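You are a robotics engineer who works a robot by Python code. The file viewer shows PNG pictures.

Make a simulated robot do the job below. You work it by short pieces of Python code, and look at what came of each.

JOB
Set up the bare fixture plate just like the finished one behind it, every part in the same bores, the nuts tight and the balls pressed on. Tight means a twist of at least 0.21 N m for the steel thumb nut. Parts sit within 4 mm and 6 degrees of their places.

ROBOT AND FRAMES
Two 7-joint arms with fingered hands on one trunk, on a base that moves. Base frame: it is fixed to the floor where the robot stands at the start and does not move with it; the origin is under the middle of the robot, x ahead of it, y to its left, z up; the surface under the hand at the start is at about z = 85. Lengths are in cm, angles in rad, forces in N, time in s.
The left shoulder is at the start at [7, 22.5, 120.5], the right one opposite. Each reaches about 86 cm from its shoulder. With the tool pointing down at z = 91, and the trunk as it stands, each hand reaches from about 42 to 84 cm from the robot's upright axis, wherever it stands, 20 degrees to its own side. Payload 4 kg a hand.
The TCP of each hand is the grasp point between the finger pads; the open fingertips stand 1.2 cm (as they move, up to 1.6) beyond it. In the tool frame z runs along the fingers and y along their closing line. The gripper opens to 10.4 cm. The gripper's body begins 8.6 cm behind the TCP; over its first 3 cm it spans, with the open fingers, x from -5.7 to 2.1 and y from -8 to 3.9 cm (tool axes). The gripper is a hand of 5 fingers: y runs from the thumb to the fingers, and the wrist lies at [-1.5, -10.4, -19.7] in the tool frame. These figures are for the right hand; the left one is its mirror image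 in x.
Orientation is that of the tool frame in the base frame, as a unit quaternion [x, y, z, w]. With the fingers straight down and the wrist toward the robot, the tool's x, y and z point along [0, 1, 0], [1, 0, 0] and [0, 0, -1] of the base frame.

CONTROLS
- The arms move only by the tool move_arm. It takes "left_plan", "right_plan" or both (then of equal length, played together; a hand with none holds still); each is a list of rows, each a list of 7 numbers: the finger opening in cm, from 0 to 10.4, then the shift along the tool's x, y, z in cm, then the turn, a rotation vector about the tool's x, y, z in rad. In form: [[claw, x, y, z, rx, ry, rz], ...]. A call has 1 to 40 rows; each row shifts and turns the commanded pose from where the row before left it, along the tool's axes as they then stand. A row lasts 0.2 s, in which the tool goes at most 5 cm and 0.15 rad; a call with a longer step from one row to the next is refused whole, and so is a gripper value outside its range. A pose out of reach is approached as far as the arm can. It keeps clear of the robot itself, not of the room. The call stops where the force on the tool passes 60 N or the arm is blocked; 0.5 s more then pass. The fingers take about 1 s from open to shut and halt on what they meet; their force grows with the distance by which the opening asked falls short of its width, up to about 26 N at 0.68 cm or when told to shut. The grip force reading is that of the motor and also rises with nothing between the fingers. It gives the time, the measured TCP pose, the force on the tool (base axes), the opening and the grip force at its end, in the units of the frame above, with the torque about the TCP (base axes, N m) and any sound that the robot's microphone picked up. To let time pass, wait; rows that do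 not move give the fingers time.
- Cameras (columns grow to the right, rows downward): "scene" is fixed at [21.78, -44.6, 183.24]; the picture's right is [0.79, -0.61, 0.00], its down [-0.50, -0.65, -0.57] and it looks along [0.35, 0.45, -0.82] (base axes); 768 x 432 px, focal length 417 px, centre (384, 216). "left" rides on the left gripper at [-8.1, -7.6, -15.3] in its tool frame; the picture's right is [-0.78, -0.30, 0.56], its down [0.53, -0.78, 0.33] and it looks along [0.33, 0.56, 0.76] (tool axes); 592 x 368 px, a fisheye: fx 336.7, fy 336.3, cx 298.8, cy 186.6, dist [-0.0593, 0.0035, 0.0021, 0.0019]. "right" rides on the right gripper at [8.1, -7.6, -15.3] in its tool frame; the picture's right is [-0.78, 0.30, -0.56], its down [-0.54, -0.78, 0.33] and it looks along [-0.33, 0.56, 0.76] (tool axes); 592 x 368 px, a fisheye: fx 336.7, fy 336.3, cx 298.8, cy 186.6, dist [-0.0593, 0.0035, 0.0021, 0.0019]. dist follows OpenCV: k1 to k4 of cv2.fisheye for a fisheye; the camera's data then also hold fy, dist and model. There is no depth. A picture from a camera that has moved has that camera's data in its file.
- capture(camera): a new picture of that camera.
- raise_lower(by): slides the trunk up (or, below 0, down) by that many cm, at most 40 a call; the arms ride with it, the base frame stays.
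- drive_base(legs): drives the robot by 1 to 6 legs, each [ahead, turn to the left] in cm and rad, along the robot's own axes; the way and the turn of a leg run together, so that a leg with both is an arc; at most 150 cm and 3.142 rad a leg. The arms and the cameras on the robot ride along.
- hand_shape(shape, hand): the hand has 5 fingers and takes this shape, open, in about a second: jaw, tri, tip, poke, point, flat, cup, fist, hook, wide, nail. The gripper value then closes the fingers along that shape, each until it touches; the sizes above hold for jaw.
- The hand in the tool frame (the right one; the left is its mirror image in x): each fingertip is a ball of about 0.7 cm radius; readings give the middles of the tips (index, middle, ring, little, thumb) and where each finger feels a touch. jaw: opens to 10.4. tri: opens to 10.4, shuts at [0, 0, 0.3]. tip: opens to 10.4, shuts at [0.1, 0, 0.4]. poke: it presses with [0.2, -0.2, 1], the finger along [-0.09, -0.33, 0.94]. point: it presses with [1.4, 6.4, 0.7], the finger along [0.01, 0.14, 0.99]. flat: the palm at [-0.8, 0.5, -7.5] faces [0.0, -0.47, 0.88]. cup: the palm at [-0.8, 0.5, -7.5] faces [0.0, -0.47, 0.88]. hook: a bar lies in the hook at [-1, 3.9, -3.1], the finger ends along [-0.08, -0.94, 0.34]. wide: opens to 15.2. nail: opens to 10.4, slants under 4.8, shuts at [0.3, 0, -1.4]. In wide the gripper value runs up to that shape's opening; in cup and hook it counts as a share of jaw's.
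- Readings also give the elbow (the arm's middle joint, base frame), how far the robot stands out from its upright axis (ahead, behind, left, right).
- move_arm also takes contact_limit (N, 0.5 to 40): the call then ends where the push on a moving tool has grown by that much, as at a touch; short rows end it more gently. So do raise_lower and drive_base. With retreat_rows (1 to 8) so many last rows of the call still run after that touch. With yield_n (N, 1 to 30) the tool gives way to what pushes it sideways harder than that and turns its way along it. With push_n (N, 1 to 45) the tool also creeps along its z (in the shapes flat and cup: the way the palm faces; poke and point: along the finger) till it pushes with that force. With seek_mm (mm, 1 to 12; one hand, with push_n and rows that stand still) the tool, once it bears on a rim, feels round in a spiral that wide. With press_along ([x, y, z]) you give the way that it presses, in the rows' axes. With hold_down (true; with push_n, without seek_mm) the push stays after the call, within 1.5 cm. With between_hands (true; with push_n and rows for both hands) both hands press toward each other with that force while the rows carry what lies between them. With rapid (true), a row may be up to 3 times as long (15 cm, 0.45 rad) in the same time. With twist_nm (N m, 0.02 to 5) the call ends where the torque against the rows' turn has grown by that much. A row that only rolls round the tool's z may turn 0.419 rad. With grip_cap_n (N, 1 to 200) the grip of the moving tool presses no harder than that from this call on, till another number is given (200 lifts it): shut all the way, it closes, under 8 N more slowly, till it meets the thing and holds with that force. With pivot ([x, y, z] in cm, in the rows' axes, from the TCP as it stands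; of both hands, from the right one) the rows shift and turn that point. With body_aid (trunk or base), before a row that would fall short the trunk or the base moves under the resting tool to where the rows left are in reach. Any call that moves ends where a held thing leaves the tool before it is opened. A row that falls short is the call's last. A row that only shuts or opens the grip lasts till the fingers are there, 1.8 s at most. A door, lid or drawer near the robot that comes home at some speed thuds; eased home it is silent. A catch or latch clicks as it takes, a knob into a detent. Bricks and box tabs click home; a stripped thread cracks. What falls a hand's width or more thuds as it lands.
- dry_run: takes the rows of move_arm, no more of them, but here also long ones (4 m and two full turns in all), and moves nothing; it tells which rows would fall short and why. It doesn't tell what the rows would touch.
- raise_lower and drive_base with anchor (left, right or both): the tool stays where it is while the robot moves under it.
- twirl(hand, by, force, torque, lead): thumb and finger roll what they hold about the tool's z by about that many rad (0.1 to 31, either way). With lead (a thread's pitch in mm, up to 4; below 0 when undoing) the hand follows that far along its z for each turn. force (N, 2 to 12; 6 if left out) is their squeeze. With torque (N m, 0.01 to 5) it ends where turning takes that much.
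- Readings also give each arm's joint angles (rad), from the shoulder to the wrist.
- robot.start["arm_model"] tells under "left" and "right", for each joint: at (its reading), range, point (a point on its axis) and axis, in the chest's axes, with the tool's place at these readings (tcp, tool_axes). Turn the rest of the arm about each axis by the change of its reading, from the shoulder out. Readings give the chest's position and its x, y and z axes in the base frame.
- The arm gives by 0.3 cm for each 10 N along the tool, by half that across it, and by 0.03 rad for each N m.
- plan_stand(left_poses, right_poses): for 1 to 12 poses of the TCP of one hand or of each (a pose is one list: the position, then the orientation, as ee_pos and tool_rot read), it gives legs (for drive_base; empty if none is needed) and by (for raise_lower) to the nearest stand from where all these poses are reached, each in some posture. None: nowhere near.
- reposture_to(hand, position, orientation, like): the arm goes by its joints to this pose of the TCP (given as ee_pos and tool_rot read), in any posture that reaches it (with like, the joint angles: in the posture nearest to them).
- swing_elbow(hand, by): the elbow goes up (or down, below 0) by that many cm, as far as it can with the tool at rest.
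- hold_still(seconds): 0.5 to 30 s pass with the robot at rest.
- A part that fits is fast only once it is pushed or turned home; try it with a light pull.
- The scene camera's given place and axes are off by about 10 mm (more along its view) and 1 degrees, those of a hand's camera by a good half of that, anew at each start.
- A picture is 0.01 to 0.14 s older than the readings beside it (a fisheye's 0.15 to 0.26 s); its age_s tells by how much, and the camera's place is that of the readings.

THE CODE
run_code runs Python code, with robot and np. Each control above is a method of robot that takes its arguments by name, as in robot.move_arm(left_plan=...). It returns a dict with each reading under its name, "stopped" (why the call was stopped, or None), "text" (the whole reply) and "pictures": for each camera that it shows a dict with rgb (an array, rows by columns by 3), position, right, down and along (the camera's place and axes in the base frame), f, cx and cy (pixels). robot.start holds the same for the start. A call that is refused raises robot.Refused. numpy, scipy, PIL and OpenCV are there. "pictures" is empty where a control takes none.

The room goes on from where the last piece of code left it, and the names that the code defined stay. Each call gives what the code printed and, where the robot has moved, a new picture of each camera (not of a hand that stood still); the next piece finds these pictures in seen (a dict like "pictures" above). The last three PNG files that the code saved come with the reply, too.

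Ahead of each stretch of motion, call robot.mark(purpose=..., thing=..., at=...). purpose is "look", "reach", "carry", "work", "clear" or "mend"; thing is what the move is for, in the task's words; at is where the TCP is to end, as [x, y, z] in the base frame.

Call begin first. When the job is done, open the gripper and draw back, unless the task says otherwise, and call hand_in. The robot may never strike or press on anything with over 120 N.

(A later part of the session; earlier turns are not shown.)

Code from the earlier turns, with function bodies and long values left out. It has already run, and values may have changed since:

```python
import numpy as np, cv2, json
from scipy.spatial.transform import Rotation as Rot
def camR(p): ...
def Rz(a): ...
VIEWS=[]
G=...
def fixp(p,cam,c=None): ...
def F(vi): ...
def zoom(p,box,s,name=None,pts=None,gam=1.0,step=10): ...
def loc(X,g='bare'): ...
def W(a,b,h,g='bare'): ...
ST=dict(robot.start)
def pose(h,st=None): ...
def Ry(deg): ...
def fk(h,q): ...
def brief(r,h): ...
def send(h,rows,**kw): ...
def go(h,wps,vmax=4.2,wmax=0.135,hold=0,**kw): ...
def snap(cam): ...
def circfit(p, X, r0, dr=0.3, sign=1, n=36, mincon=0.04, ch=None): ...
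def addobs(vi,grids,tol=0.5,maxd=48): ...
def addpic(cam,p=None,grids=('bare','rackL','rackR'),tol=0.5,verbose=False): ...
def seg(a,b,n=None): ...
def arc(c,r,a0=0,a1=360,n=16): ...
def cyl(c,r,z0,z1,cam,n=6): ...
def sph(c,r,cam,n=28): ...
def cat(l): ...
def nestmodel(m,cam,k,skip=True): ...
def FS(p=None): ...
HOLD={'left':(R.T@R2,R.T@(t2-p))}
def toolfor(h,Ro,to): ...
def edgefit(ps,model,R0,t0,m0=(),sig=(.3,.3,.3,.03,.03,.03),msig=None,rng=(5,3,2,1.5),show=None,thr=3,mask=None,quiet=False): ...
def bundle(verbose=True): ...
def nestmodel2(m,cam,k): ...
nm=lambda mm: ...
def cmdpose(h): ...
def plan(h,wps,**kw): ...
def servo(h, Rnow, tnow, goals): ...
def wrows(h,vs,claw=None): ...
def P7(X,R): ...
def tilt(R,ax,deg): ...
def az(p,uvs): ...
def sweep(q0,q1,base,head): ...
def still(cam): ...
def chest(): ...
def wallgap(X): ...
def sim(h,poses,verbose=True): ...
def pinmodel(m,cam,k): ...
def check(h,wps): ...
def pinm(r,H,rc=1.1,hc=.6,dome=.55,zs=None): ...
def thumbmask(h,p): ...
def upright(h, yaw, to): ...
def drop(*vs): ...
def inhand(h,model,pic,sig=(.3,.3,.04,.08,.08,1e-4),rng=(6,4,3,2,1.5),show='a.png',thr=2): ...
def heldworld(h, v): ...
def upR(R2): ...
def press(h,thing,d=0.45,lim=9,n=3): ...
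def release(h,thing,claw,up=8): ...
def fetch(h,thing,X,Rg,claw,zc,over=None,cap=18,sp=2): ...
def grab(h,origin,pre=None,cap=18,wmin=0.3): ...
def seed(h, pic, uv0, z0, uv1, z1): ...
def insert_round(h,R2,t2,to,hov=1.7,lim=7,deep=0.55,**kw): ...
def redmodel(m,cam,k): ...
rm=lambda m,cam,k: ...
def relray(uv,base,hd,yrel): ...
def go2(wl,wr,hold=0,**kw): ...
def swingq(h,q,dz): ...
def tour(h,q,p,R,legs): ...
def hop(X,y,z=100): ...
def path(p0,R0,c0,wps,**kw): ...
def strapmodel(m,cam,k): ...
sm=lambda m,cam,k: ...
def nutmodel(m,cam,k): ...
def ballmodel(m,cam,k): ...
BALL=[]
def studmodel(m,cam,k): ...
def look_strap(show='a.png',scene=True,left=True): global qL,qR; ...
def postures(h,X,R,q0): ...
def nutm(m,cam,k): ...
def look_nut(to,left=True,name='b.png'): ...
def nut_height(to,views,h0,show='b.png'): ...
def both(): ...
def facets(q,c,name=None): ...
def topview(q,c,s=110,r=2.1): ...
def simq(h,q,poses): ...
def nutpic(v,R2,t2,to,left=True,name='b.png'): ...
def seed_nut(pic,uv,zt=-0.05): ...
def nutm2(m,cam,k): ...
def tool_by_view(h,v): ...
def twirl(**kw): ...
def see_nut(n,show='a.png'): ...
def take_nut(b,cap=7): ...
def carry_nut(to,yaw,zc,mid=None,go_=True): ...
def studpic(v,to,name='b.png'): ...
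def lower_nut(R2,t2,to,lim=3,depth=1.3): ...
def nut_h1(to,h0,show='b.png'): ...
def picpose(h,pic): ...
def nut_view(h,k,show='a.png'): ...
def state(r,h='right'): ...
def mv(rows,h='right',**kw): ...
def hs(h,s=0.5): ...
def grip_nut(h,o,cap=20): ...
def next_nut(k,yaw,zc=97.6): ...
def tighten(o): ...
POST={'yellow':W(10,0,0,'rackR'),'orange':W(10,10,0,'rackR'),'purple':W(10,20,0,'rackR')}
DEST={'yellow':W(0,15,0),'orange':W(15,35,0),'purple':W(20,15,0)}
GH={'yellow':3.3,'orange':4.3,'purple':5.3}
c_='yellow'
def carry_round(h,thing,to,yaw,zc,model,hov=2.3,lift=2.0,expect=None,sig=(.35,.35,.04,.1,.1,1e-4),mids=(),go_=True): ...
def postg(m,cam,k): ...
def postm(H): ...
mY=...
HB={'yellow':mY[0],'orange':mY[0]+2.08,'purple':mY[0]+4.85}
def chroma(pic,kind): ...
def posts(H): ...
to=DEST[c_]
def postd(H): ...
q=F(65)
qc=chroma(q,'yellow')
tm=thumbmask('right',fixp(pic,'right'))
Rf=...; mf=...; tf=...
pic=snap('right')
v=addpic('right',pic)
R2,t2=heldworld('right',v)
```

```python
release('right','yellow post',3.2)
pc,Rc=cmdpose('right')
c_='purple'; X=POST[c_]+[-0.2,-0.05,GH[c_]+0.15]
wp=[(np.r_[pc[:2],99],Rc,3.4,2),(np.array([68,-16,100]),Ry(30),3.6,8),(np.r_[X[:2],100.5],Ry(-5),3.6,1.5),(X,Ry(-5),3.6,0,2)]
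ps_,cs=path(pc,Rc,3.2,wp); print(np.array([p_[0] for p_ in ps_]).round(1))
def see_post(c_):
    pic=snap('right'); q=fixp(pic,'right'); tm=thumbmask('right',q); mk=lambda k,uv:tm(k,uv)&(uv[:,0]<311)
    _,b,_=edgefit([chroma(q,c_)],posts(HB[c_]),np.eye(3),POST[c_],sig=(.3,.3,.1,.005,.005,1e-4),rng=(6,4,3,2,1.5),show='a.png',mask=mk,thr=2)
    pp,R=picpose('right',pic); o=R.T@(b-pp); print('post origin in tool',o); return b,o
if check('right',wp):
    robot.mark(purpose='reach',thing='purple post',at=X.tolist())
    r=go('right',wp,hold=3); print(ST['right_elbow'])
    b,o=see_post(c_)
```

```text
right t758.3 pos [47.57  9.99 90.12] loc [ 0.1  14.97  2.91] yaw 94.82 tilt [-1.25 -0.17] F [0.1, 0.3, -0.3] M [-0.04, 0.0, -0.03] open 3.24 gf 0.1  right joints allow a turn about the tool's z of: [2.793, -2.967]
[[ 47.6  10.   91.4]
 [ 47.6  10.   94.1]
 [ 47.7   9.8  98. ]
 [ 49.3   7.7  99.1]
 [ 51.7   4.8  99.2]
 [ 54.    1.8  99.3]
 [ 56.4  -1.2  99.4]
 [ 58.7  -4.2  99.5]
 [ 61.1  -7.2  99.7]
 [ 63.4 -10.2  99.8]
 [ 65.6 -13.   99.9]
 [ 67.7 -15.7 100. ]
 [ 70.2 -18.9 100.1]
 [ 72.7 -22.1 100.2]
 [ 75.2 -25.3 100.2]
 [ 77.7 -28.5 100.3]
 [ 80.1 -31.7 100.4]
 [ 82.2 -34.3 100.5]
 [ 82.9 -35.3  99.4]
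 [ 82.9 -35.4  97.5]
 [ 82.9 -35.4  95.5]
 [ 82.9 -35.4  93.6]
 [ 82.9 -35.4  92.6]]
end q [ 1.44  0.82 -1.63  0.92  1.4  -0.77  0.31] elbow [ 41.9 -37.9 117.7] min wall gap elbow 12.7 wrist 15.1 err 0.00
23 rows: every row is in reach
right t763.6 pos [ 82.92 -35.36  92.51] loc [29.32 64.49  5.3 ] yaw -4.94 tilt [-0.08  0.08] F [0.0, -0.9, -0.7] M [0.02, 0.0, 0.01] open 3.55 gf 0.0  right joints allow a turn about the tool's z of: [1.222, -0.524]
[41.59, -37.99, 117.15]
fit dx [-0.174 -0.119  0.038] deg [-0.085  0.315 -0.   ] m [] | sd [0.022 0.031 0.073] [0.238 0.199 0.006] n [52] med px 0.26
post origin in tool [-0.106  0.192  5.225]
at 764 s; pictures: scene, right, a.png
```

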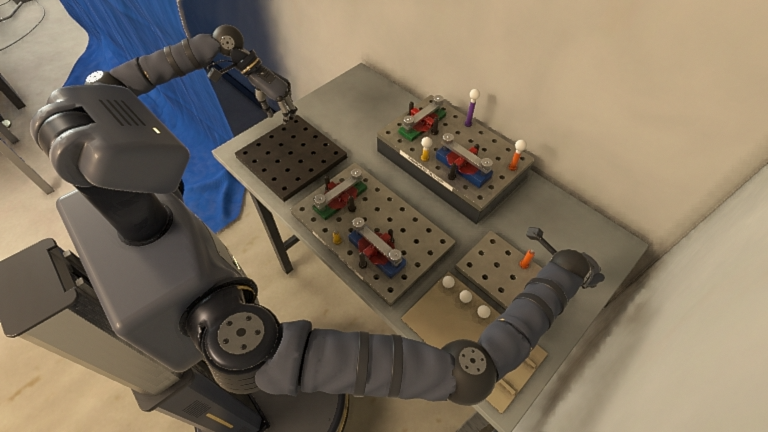

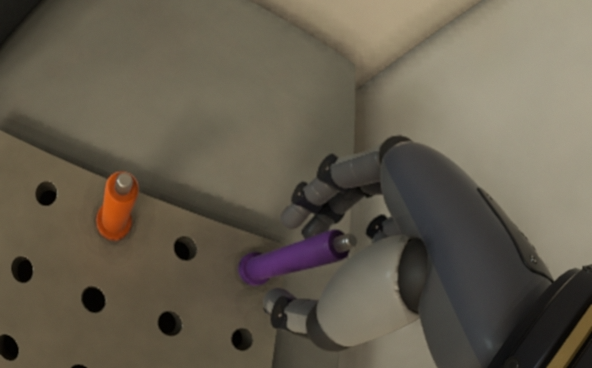

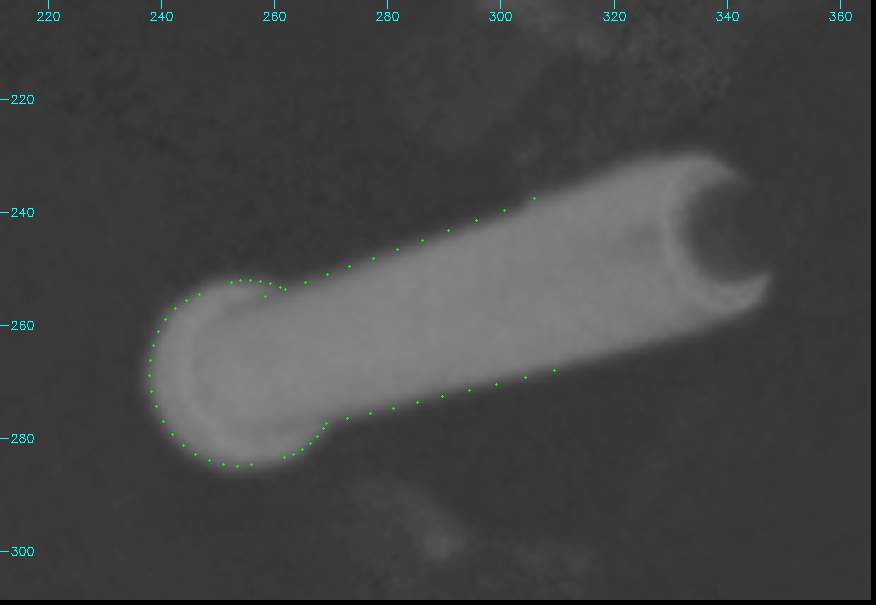

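```python
q=fixp(snap('right'),'right')
_,bb,mP=edgefit([chroma(q,c_)],lambda m,cam,k:posts(m[0])(m,cam,k),np.eye(3),b,m0=[HB[c_]],msig=[.3],sig=(.1,.1,.05,.005,.005,1e-4),rng=(3,2,1.5),thr=2); HB[c_]=mP[0]
r=mv([[2.8,o[0]-0.02,o[1]-0.07,0,0,0,0],[0,0,0,0,0,0,0],[0,0,0,0,0,0,0],[0,0,0,0,0,0,0]],grip_cap_n=8)
def post_in_hand(c_,pic,sig=(.2,.2,.03,.05,.05,1e-4),rng=(4,3,2,1.5,1.2)):
    p,R=pose('right'); pp,_=picpose('right',pic); pic=chroma(pic,c_); pic['position']=pic['position']+(p-pp)   # the mount is fixed, so take out the readings' noise
    q=fixp(pic,'right'); tm=thumbmask('right',q)
    R2,t2,_=edgefit([q],posts(HB[c_]),R@HOLD['right'][0],p+R@HOLD['right'][1],sig=sig,rng=rng,show='a.png',mask=tm,thr=2)
    HOLD['right']=(R.T@R2,R.T@(t2-p)); print('  in tool',HOLD['right'][1],'axis deg',np.degrees(HOLD['right'][0][:2,2]))
HOLD['right']=(np.diag([1.,-1,-1]),np.array([0.02,0.07,o[2]])); post_in_hand(c_,snap('right'))
pc,Rc=cmdpose('right')
mids=[(np.r_[pc[:2],97],Rc,0,1.5),(np.array([71,-21,99]),Ry(10),0,6)]
print(carry_round('right','purple post',DEST[c_],50,99,None,hov=2.2,lift=2.2,mids=mids,go_=False).round(1))
```

```text
fit dx [ 0.001 -0.003 -0.006] deg [0.013 0.259 0.   ] m [9.016] | sd [0.015 0.02  0.044] [0.222 0.179 0.006] n [73] med px 0.26
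t766.1 yaw -4.9 loc [29.48 64.7   5.43] Ftool [ 0.2 -0.   0.2] M [0.0, 0.01, -0.02] open 0.88 gf 6.6 tips [[0.89, 1.01, 0.41], [-0.99, 0.92, 0.26], [0.05, -1.44, 0.34]] touch ['right_touch: [[0.65, 0.65, 0.47], [-0.43, 0.51, 0.26], -, -, [0.01, -0.9, 0.29]]'] 
fit dx [0.054 0.057 0.003] deg [-0.265  0.431 -0.   ] m [] | sd [0.014 0.013 0.029] [0.095 0.107 0.006] n [58] med px 0.19
  in tool [0.074 0.013 5.221] axis deg [ 0.431 -0.265]
end q [ 1.46  0.35 -1.63  1.51  1.22 -0.87  0.44] elbow [ 49.1 -24.6 117.7] min wall gap elbow 12.9 wrist 14.9 err 0.00
20 rows: every row is in reach
[[ 83.  -35.5  93.5]
 [ 83.  -35.5  94.4]
 [ 83.  -35.5  95.4]
 [ 82.4 -34.7  97.1]
 [ 80.1 -32.   97.5]
 [ 77.5 -28.9  97.9]
 [ 75.  -25.8  98.3]
 [ 72.7 -22.5  98.7]
 [ 71.1 -18.8  98.9]
 [ 70.3 -14.9  99. ]
 [ 69.9 -10.9  99. ]
 [ 69.5  -6.9  99. ]
 [ 69.1  -2.9  99. ]
 [ 68.6   1.1  99. ]
 [ 68.2   5.1  99. ]
 [ 67.8   9.   99. ]
 [ 67.6  11.1  98.8]
 [ 67.4  12.4  97.5]
 [ 67.4  12.5  95.6]
 [ 67.4  12.5  94.6]]
at 766 s; pictures: scene, right, a.png
```

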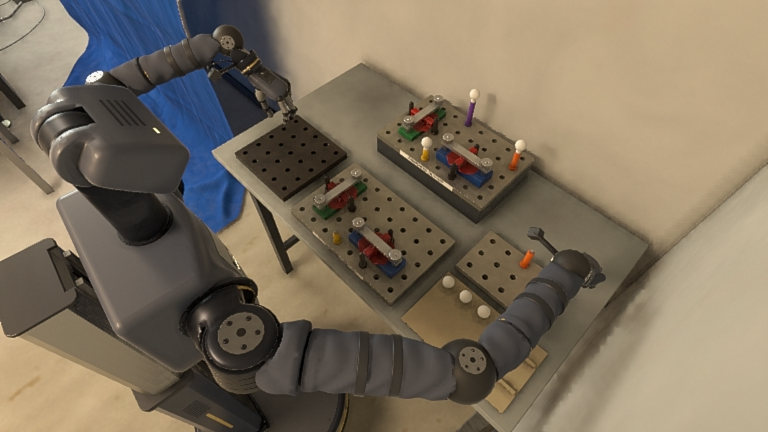

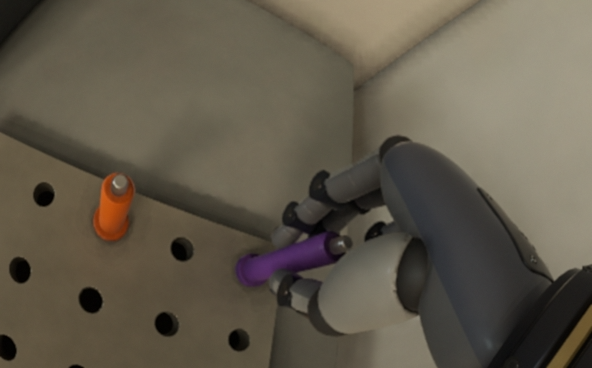

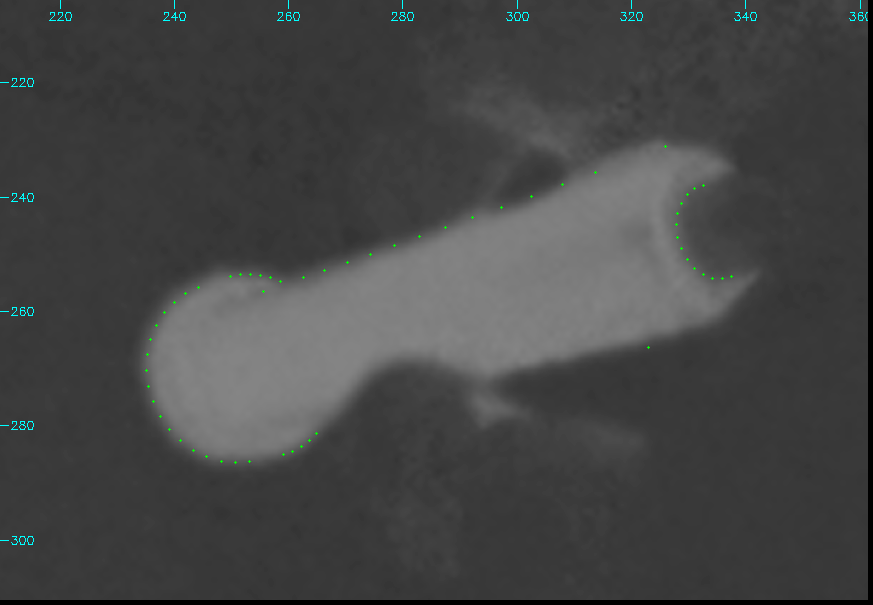

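```python
def held2(v,h='right'):
    pic=VIEWS[v]['p']; pp,R=picpose(h,pic); q0=fixp(pic,h); q1=F(v); Q=camR(q1)@camR(q0).T
    R2=Q@R@HOLD[h][0]; t2=q1['position']+Q@(pp+R@HOLD[h][1]-q0['position'])
    print('  held at',loc(t2),'lean deg',np.degrees(Rz(G['bare'][3]).T@R2[:,2])[:2]*[1,-1]); return R2,t2
def carry_post(c_,yaw,zc,mids,hov=2.3):
    h='right'; to=DEST[c_]; pT,RT=upright(h,yaw,to+[0,0,hov]); pc,Rc=cmdpose(h)
    wp=[(pc+[0,0,2.2],Rc,0,0,0.9)]+list(mids)+[(np.r_[pT[:2],zc],RT,0,3),(pT,RT,0,0,1.5)]
    if not check(h,wp): raise Exception('not in reach')
    robot.mark(purpose='carry',thing=c_+' post',at=(to+[0,0,HOLD[h][1][2]]).tolist())
    r=go(h,wp,hold=3)
    if r['stopped']: raise Exception('stopped')
    pic=snap(h); v=addpic(h,pic); post_in_hand(c_,pic,sig=(.4,.4,.03,.1,.1,1e-4),rng=(8,6,4,3,2,1.5,1.2)); R2,t2=held2(v)
    q=F(v); zoom(q,(205,200,355,310),7,'b.png',pts=np.vstack([arc(to,.72,n=24)[0],posts(HB[c_])(None,R2.T@(q['position']-t2),0)[0]@R2.T+t2,arc([0,0,-1.6],.6,n=20)[0]@R2.T+t2]),gam=.6)
    print('dowel end',loc(t2-1.6*R2[:,2])); return v,R2,t2
v,R2,t2=carry_post(c_,50,99,mids)
```

```text
end q [ 1.46  0.35 -1.63  1.52  1.22 -0.87  0.44] elbow [ 49.1 -24.6 117.7] min wall gap elbow 13.0 wrist 14.9 err 0.00
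20 rows: every row is in reach
right t770.8 pos [67.4  12.43 94.63] loc [20.08 15.1   7.42] yaw 49.87 tilt [-0.51 -0.06] F [-0.7, 0.7, -1.0] M [-0.03, 0.01, 0.0] open 0.88 gf 7.9  right_touch: [[0.49, 0.74, 0.41], [-0.44, 0.54, 0.47], -, -, [0.02, -0.82, 0.26]] | right joints allow a turn about the tool's z of: [2.443, -1.571]
view 67 {'bare': 8, 'rackL': 4, 'rackR': 0}
d [-0.06  -0.046  0.033  0.    -0.001  0.   ]
fit dx [-0.102  0.102 -0.009] deg [1.841 1.475 0.   ] m [] | sd [0.015 0.013 0.029] [0.106 0.105 0.006] n [64] med px 0.33
  in tool [-0.028 -0.089  5.23 ] axis deg [1.905 1.576]
  held at [19.878 15.204  2.055] lean deg [ 0.416 -2.426]
dowel end [19.866 15.272  0.456]
at 771 s; pictures: scene, right, a.png, b.png
```

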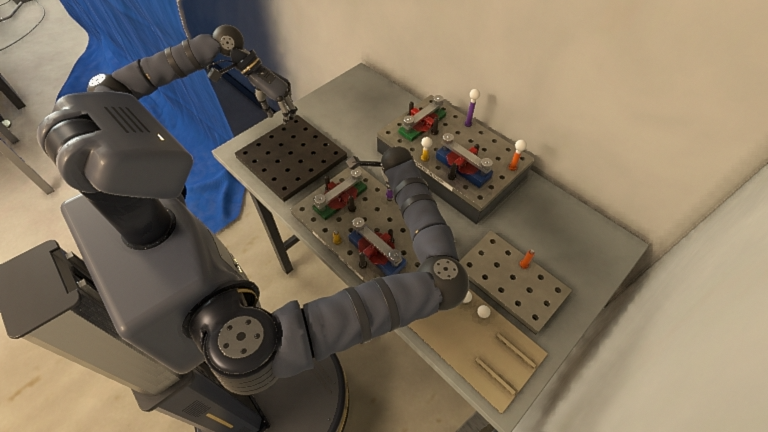

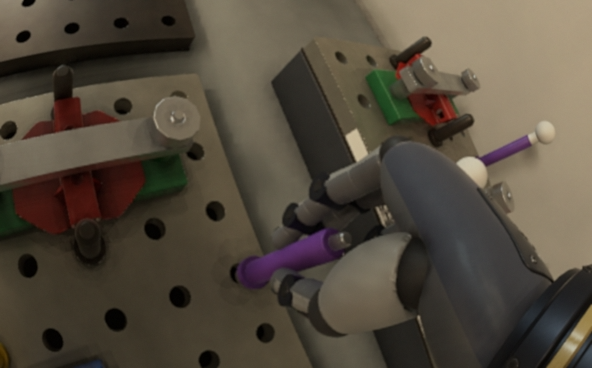

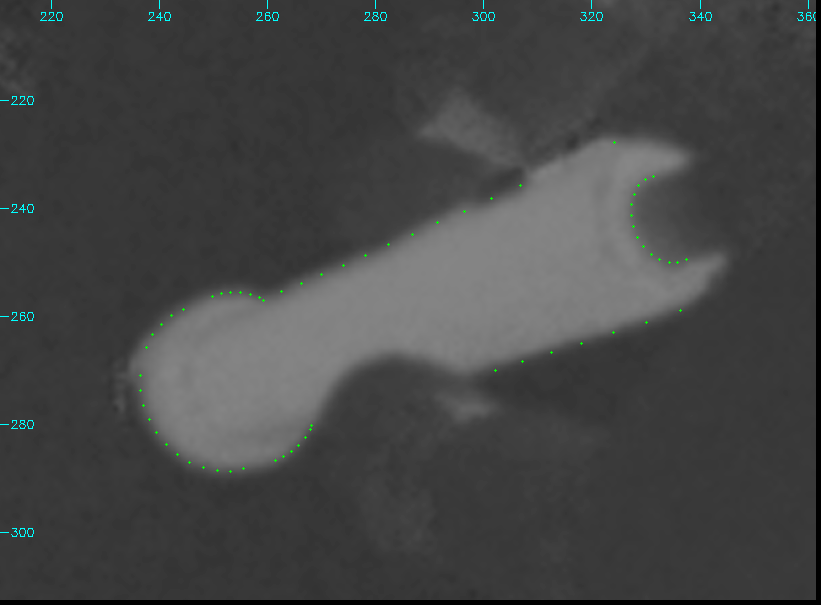

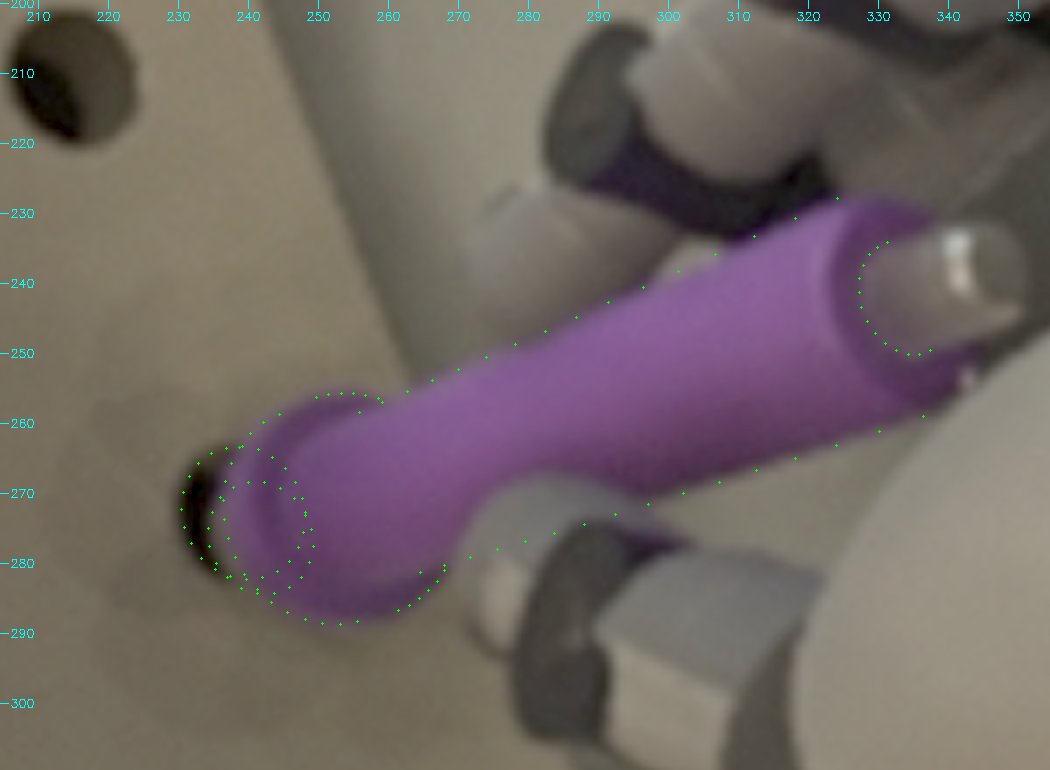

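```python
to=DEST[c_]
r,o=insert_round('right',R2,t2,to,hov=1.95,lim=6,deep=0.45,hold=2)
pic=snap('right'); v=addpic('right',pic); post_in_hand(c_,pic,sig=(.2,.2,.1,.05,.05,1e-4)); R2,t2=held2(v)
```

```text
right t773.4 pos [67.6  12.48 92.49] loc [20.28 15.08  5.28] yaw 49.95 tilt [-0.33  2.44] F [-0.5, 0.1, 0.8] M [-0.02, 0.0, 0.03] open 0.88 gf 7.8 STOPPED: stopped in row 11 (right hand): the force on the tool changed by as much as was asked; the commanded pose now lies on the row's line, as far along as the tool got right_touch: [[0.42, 0.68, 0.41], [-0.45, 0.55, 0.33], -, -, [0.02, -0.77, 0.28]] | right joints allow a turn about the tool's z of: [2.443, -1.571] | stopped in row 11 (right hand): the force on the tool changed by as much as was asked; the commanded pose now lies on the row's line, as far along as the tool got
  origin [20.232 14.932  0.053]
view 68 {'bare': 9, 'rackL': 4, 'rackR': 0}
d [-0.061  0.032  0.045 -0.001  0.     0.001]
fit dx [ 0.075  0.09  -0.046] deg [ 1.143 -1.479  0.   ] m [] | sd [0.024 0.024 0.066] [0.152 0.154 0.006] n [64] med px 0.23
  in tool [ 0.046 -0.181  5.276] axis deg [0.426 2.717]
  held at [20.066 14.96   0.05 ] lean deg [1.742 0.293]
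at 773 s; pictures: scene, right, a.png
```

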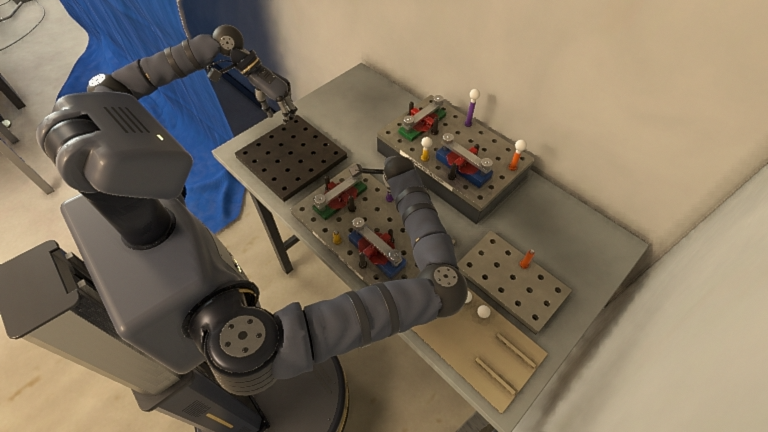

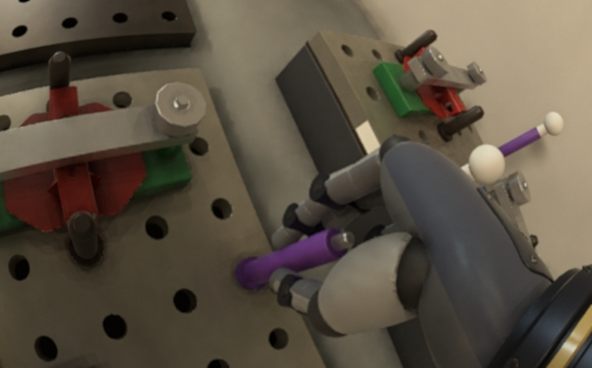

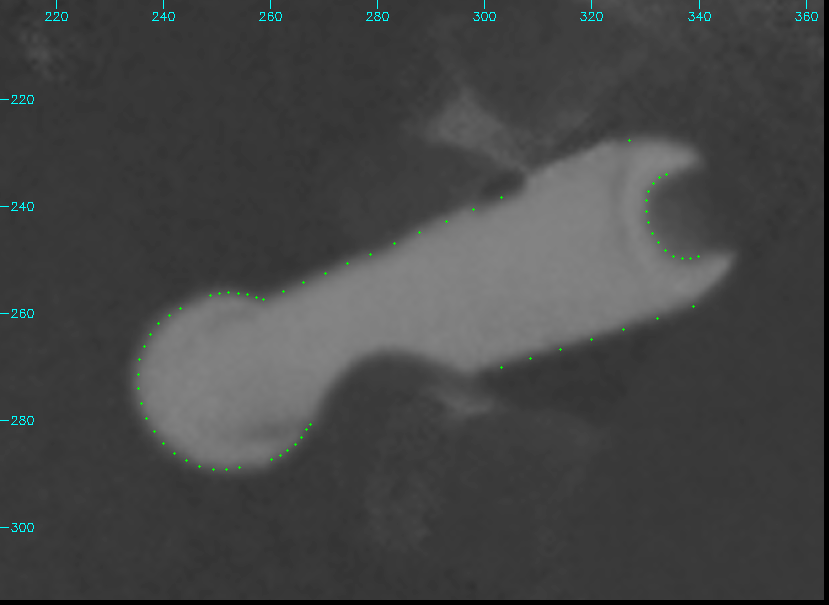

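```python
release('right','purple post',3.4)
pc,Rc=cmdpose('right')
c_='orange'; X=POST[c_]+[-0.12,-0.08,GH[c_]+0.15]
wp=[(np.r_[pc[:2],100],Ry(50),3.6,1.2),(np.array([71,-12,99]),Ry(25),3.6,8),(np.r_[X[:2],97.6],Ry(10),3.6,1.5),(X,Ry(10),3.6,0,2)]
ps_,cs=path(pc,Rc,3.4,wp); print(np.array([p_[0] for p_ in ps_]).round(1))
def see_post(c_):
    pic=snap('right'); q=fixp(pic,'right'); tm=thumbmask('right',q)
    _,b,m=edgefit([chroma(q,c_)],lambda m,cam,k:posts(m[0])(m,cam,k),np.eye(3),POST[c_],m0=[HB[c_]],msig=[.15],sig=(.3,.3,.1,.005,.005,1e-4),rng=(6,4,3,2,1.5),show='a.png',mask=tm,thr=2); HB[c_]=m[0]
    pp,R=picpose('right',pic); o=R.T@(b-pp); print('post origin in tool',o); return b,o
if check('right',wp):
    robot.mark(purpose='reach',thing='orange post',at=X.tolist())
    r=go('right',wp,hold=3); print(ST['right_elbow'])
    b,o=see_post(c_)
```

```text
right t775.1 pos [67.66 12.48 92.4 ] loc [20.34 15.08  5.19] yaw 49.95 tilt [-0.33  2.44] F [1.0, -0.8, -0.8] M [0.01, -0.03, 0.0] open 3.35 gf 0.2  right joints allow a turn about the tool's z of: [2.443, -1.571]
[[ 67.6  12.5  93.7]
 [ 67.6  12.5  96.4]
 [ 67.7  11.8  99.9]
 [ 68.3   7.8  99.8]
 [ 68.8   3.8  99.6]
 [ 69.4  -0.2  99.5]
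 [ 69.9  -4.2  99.3]
 [ 70.8  -8.1  99.1]
 [ 72.1 -11.9  98.9]
 [ 74.  -15.5  98.6]
 [ 76.4 -18.7  98.3]
 [ 78.9 -21.9  98. ]
 [ 80.9 -24.4  97.7]
 [ 81.7 -25.5  96.4]
 [ 81.7 -25.5  94.5]
 [ 81.7 -25.5  92.6]
 [ 81.7 -25.5  91.6]]
end q [ 1.41  0.79 -1.57  1.11  1.37 -0.79  0.24] elbow [ 42.2 -37.3 116.1] min wall gap elbow 15.5 wrist 22.3 err 0.00
17 rows: every row is in reach
right t779.3 pos [ 81.72 -25.46  91.61] loc [29.4  54.52  4.4 ] yaw 10.14 tilt [ 0.01 -0.16] F [-0.2, 0.4, 0.1] M [-0.01, 0.01, -0.06] open 3.49 gf 0.0  right joints allow a turn about the tool's z of: [1.745, -0.873]
[42.18, -37.45, 115.81]
fit dx [-0.183  0.057  0.217] deg [0.091 0.087 0.   ] m [6.458] | sd [0.03  0.023 0.069] [0.188 0.219 0.006] n [73] med px 0.25
post origin in tool [0.157 0.063 4.199]
at 779 s; pictures: scene, right, a.png
```

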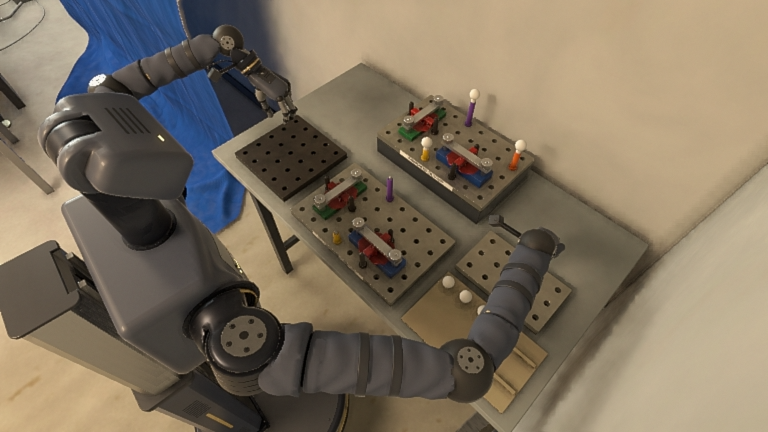

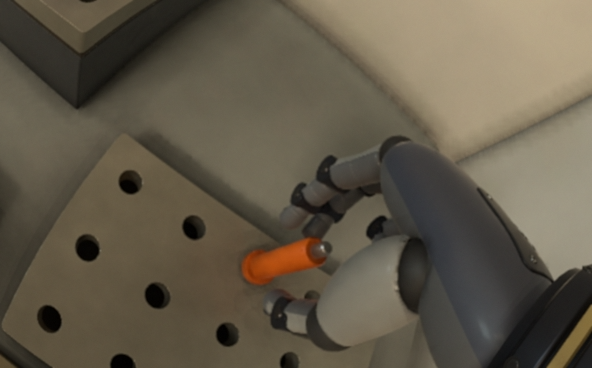

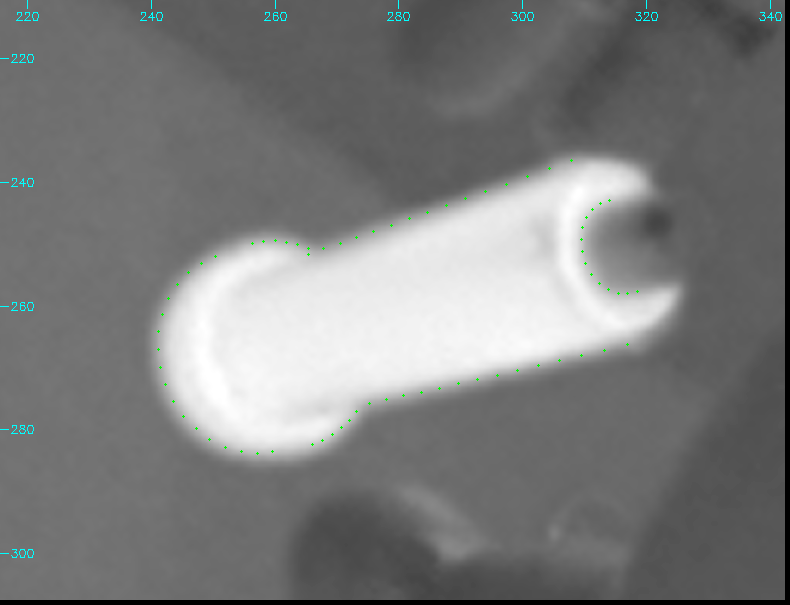

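```python
r=mv([[2.8,0.09,0.02,0,0,0,0],[0,0,0,0,0,0,0],[0,0,0,0,0,0,0],[0,0,0,0,0,0,0]],grip_cap_n=8)
HOLD['right']=(np.diag([1.,-1,-1]),np.array([0.03,0.05,4.33])); post_in_hand(c_,snap('right'))
pc,Rc=cmdpose('right')
if ST['right_opening']>0.4:
    v,R2,t2=carry_post(c_,25,96.5,[(np.r_[pc[:2],96.3],Rc,0,1.5)])
```

```text
t781.6 yaw 10.1 loc [29.4 54.5  4.4] Ftool [ 0.   0.1 -0.1] M [0.04, 0.01, -0.04] open 0.49 gf 6.2 tips [[1.02, 0.93, 0.51], [-0.9, 1.09, 0.45], [0.07, -1.27, 0.26]] touch ['right_touch: [[0.55, 0.66, 0.43], [-0.6, 0.61, 0.38], -, -, [-0.02, -0.73, 0.2]]'] 
fit dx [0.027 0.085 0.007] deg [ 0.922 -0.756  0.   ] m [] | sd [0.015 0.014 0.029] [0.13  0.156 0.006] n [56] med px 0.29
  in tool [ 0.057 -0.035  4.323] axis deg [-0.755  0.922]
end q [ 1.43  0.91 -1.61  1.96  0.95 -0.98  0.83] elbow [ 39.8 -40.1 116.9] min wall gap elbow 14.6 wrist 22.3 err 0.00
13 rows: every row is in reach
right t784.9 pos [64.86 -7.89 94.02] loc [14.94 34.92  6.81] yaw 25.07 tilt [ 0.96 -0.2 ] F [-0.4, 1.7, -1.4] M [0.01, 0.01, 0.02] open 0.67 gf 7.9  right_touch: [[0.54, 0.63, 0.4], [-0.66, 0.58, 0.4], -, -, [0.02, -0.66, 0.23]] | right joints allow a turn about the tool's z of: [2.269, -3.316]
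view 69 {'bare': 13, 'rackL': 0, 'rackR': 1}
d [-0.009 -0.06  -0.032  0.001 -0.     0.   ]
fit dx [-0.174 -0.129 -0.01 ] deg [-0.416  1.75   0.   ] m [] | sd [0.018 0.015 0.029] [0.134 0.183 0.006] n [55] med px 0.31
  in tool [-0.117  0.093  4.337] axis deg [0.994 0.506]
  held at [15.133 35.053  2.343] lean deg [-0.757 -1.385]
dowel end [15.154 35.092  0.743]
at 785 s; pictures: scene, right, a.png, b.png
```

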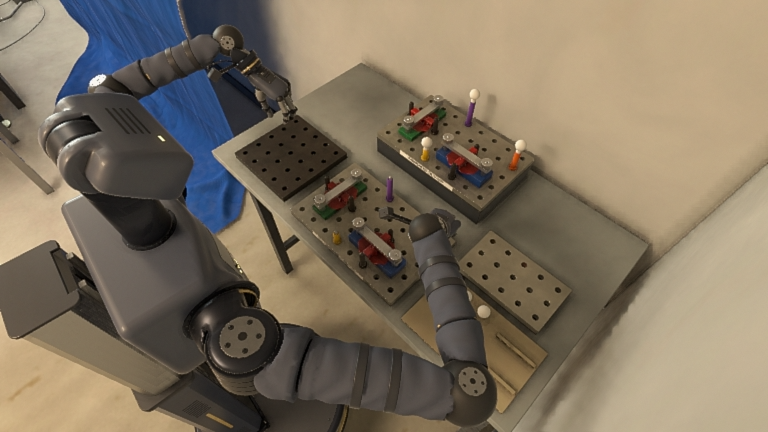

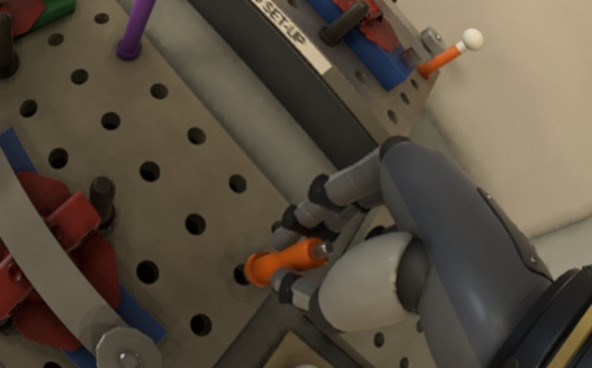

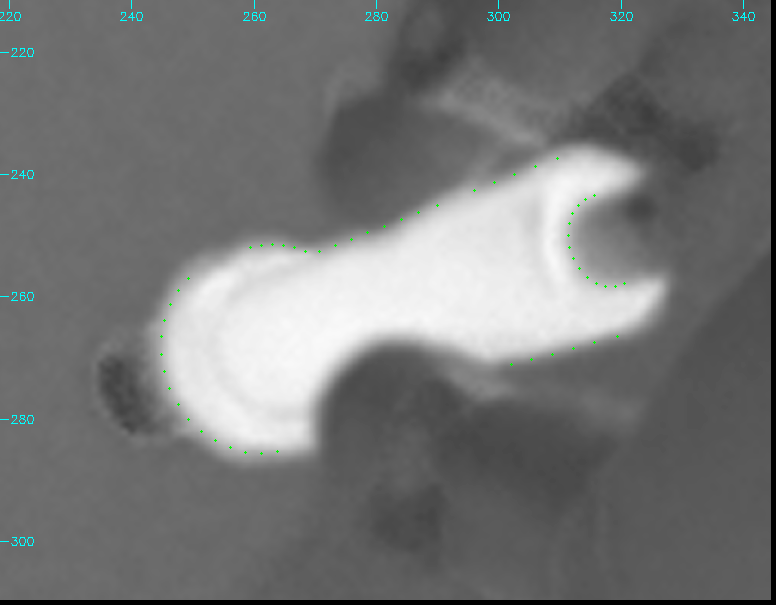

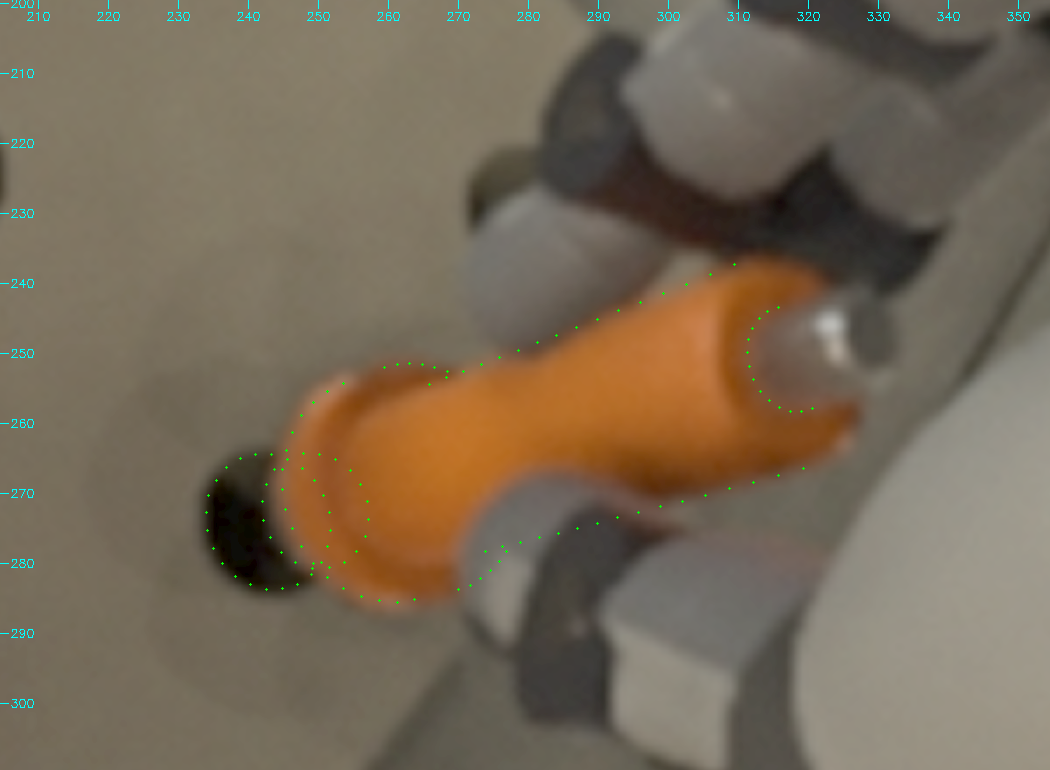

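```python
to=DEST[c_]
r,o=insert_round('right',R2,t2,to,hov=1.95,lim=6,deep=0.45,hold=2)
pic=snap('right'); v=addpic('right',pic); post_in_hand(c_,pic,sig=(.2,.2,.1,.05,.05,1e-4)); R2,t2=held2(v)
```

```text
right t787.3 pos [64.92 -7.91 91.46] loc [15.   34.95  4.25] yaw 25.06 tilt [0.45 1.34] F [0.0, -0.6, 1.4] M [-0.01, -0.01, 0.01] open 0.70 gf 7.8 STOPPED: stopped in row 9 (right hand): the force on the tool changed by as much as was asked; the commanded pose now lies on the row's line, as far along as the tool got right_touch: [[0.5, 0.58, 0.52], [-0.58, 0.62, 0.41], -, -, [-0.04, -0.66, 0.27]] | right joints allow a turn about the tool's z of: [2.443, -3.316] | stopped in row 9 (right hand): the force on the tool changed by as much as was asked; the commanded pose now lies on the row's line, as far along as the tool got
  origin [15.172 34.936 -0.087]
view 70 {'bare': 12, 'rackL': 0, 'rackR': 1}
d [ 0.016  0.008  0.122  0.001 -0.001 -0.001]
fit dx [-0.104  0.007 -0.026] deg [ 0.965 -0.721 -0.   ] m [] | sd [0.027 0.028 0.077] [0.168 0.24  0.006] n [56] med px 0.29
  in tool [-0.221  0.086  4.361] axis deg [0.273 1.471]
  held at [15.081 35.017 -0.096] lean deg [0.723 0.606]
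at 787 s; pictures: scene, right, a.png
```

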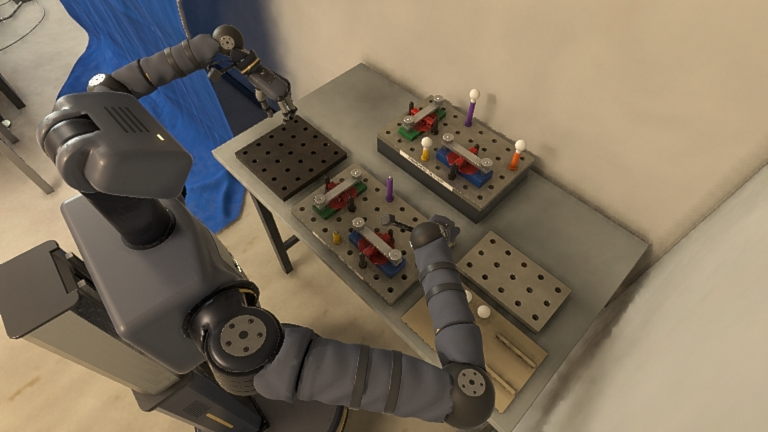

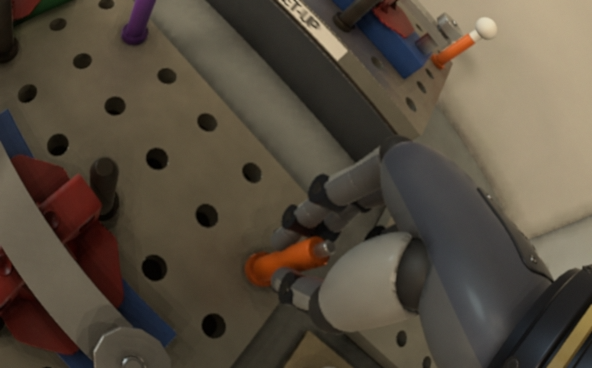

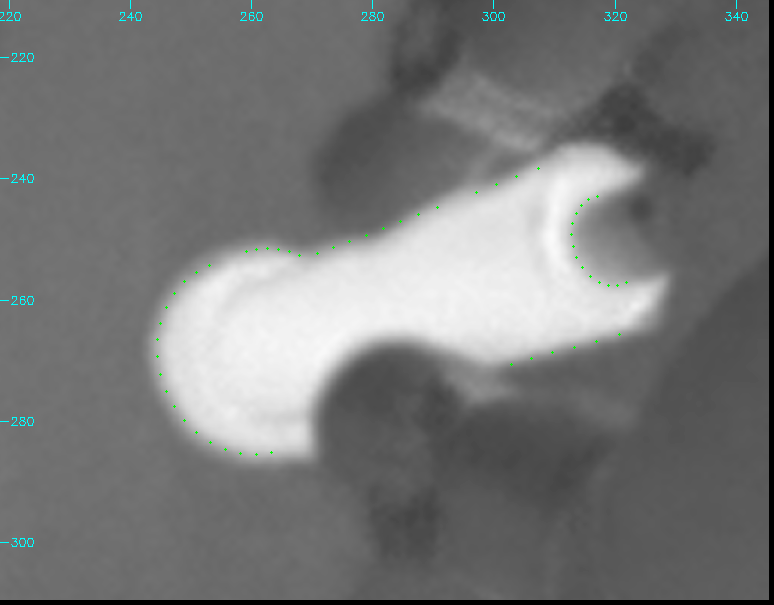

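```python
release('right','orange post',3.4)
pc,Rc=cmdpose('right'); print(BALL)
X=BALL[0]+[0,0,1.9]
wp=[(np.r_[pc[:2],96.6],Ry(25),3.8,1.0),(np.r_[X[:2],95.5],Ry(15),4.4,2.5),(X,Ry(15),4.4,0,2)]
ps_,cs=path(pc,Rc,3.4,wp); print(np.array([p_[0] for p_ in ps_]).round(1))
def ballm(m,cam,k):
    d=np.degrees(np.arctan2(cam[1],cam[0])); r,L,rn=m[:3]
    P,T=cat([arc([0,0,-L],rn,d-88,d+88,16),cyl([0,0],rn,-L,-L+1.2,cam,8)])
    u=cam/np.linalg.norm(cam); w=P-cam; s=-(w@cam)/(w*w).sum(1); dist=np.linalg.norm(cam+w*s[:,None],axis=1)
    vis=ballm.keep if getattr(ballm,'keep',None) is not None else np.ones(len(P),bool)
    S=sph([0,0,0],r,cam); return np.vstack([S[0],P[vis]]),np.vstack([S[1],T[vis]])
if check('right',wp):
    robot.mark(purpose='reach',thing='white ball',at=(BALL[0]+[0,0,0.45]).tolist())
    r=go('right',wp,hold=3); print(ST['right_elbow'])
    pic=snap('right'); v=addpic('right',pic); q=fixp(pic,'right')
    zoom(q,(215,205,345,325),7,'a.png',pts=ballm([1.5,2.55,.62],q['position']-BALL[0],0)[0]+BALL[0],gam=.8)
```

```text
right t788.8 pos [64.92 -7.97 91.52] loc [14.99 35.01  4.31] yaw 25.06 tilt [0.45 1.34] F [0.1, 0.0, 0.3] M [0.03, 0.01, -0.03] open 3.46 gf 0.0  right joints allow a turn about the tool's z of: [2.443, -3.316]
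[array([ 62.616, -17.332,  88.136]), array([ 63.322, -22.775,  88.145]), array([ 64.038, -28.228,  88.138])]
[[ 64.9  -7.9  92.7]
 [ 64.9  -7.9  95.5]
 [ 64.1 -11.1  96.2]
 [ 63.2 -14.8  95.8]
 [ 62.7 -16.8  94.8]
 [ 62.6 -17.3  93. ]
 [ 62.6 -17.3  91. ]
 [ 62.6 -17.3  90. ]]
end q [ 1.37  1.14 -1.67  2.02  0.86 -0.89  0.91] elbow [ 33.5 -44.7 116.8] min wall gap elbow 11.2 wrist 31.9 err 0.00
8 rows: every row is in reach
right t791.2 pos [ 62.6  -17.3   90.09] loc [11.49 43.96  2.88] yaw 15.11 tilt [ 0.09 -0.07] F [0.0, -1.4, -0.3] M [-0.04, -0.01, 0.0] open 4.36 gf 0.0  right joints allow a turn about the tool's z of: [2.269, -3.491]
[33.48, -44.57, 116.75]
view 71 {'bare': 9, 'rackL': 0, 'rackR': 1}
d [-0.03  -0.031  0.074  0.001  0.001  0.   ]
at 791 s; pictures: scene, right, a.png
```

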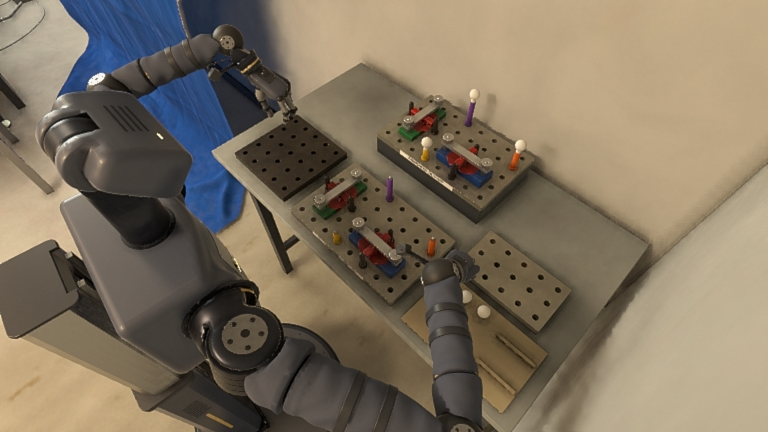

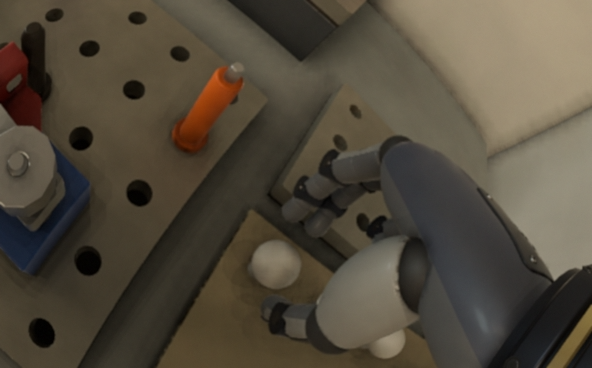

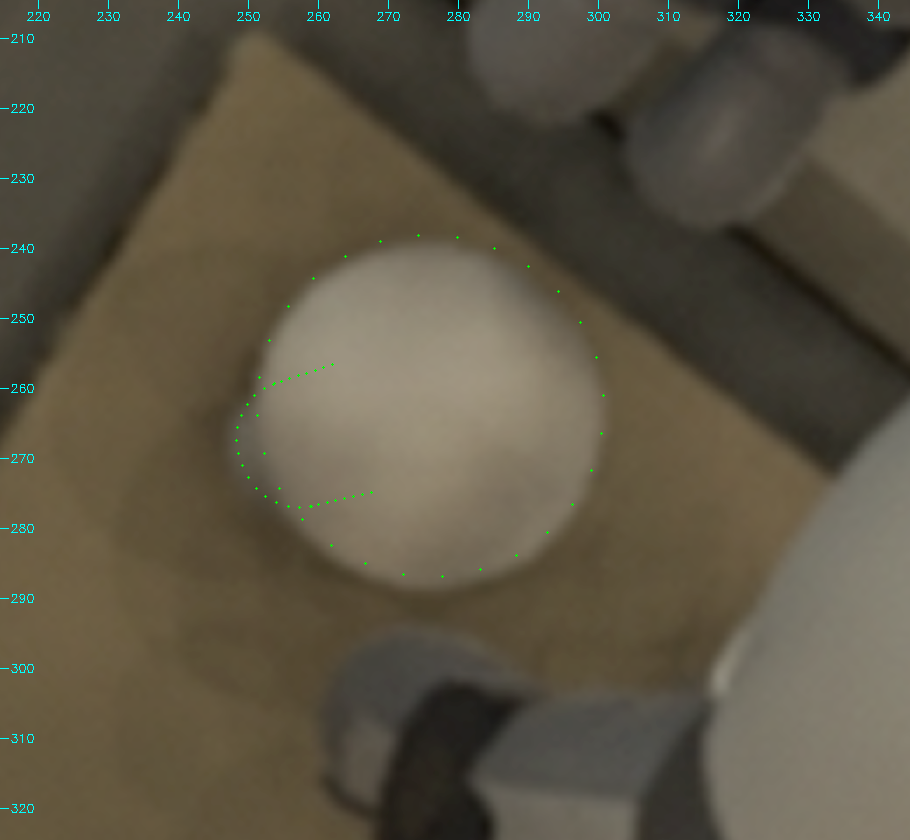

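```python
def ballv(L=2.55,rn=0.62,r=1.5,neck=True):
    def f(m,cam,k):
        d=np.degrees(np.arctan2(cam[1],cam[0])); S=sph([0,0,0],r,cam,n=40)
        # leave out the ball's outline where the neck lies behind it
        keep=np.abs(np.arange(40)-10)>2
        E=[(S[0][keep],S[1][keep])]
        if neck: E.append(arc([0,0,-L],rn,d-55,d+55,12))
        return cat(E)
    return f
def see_ball(n):
    pic=snap('right'); q=fixp(pic,'right')
    _,b,_=edgefit([q],ballv(neck=False),np.eye(3),BALL[n],sig=(.3,.3,.06,1e-4,1e-4,1e-4),rng=(5,3,2,1.5),show='a.png',mask=thumbmask('right',q),thr=2)
    pp,R=picpose('right',pic); o=R.T@(b-pp); print('ball in tool',o,loc(b)); return b,o
b,o=see_ball(0)
```

```text
fit dx [-0.096 -0.043 -0.001] deg [-0. -0. -0.] m [] | sd [0.022 0.016 0.04 ] [0.006 0.006 0.006] n [35] med px 0.13
ball in tool [0.001 0.087 1.957] [11.409 44.029  0.924]
at 791 s; pictures: a.png
```

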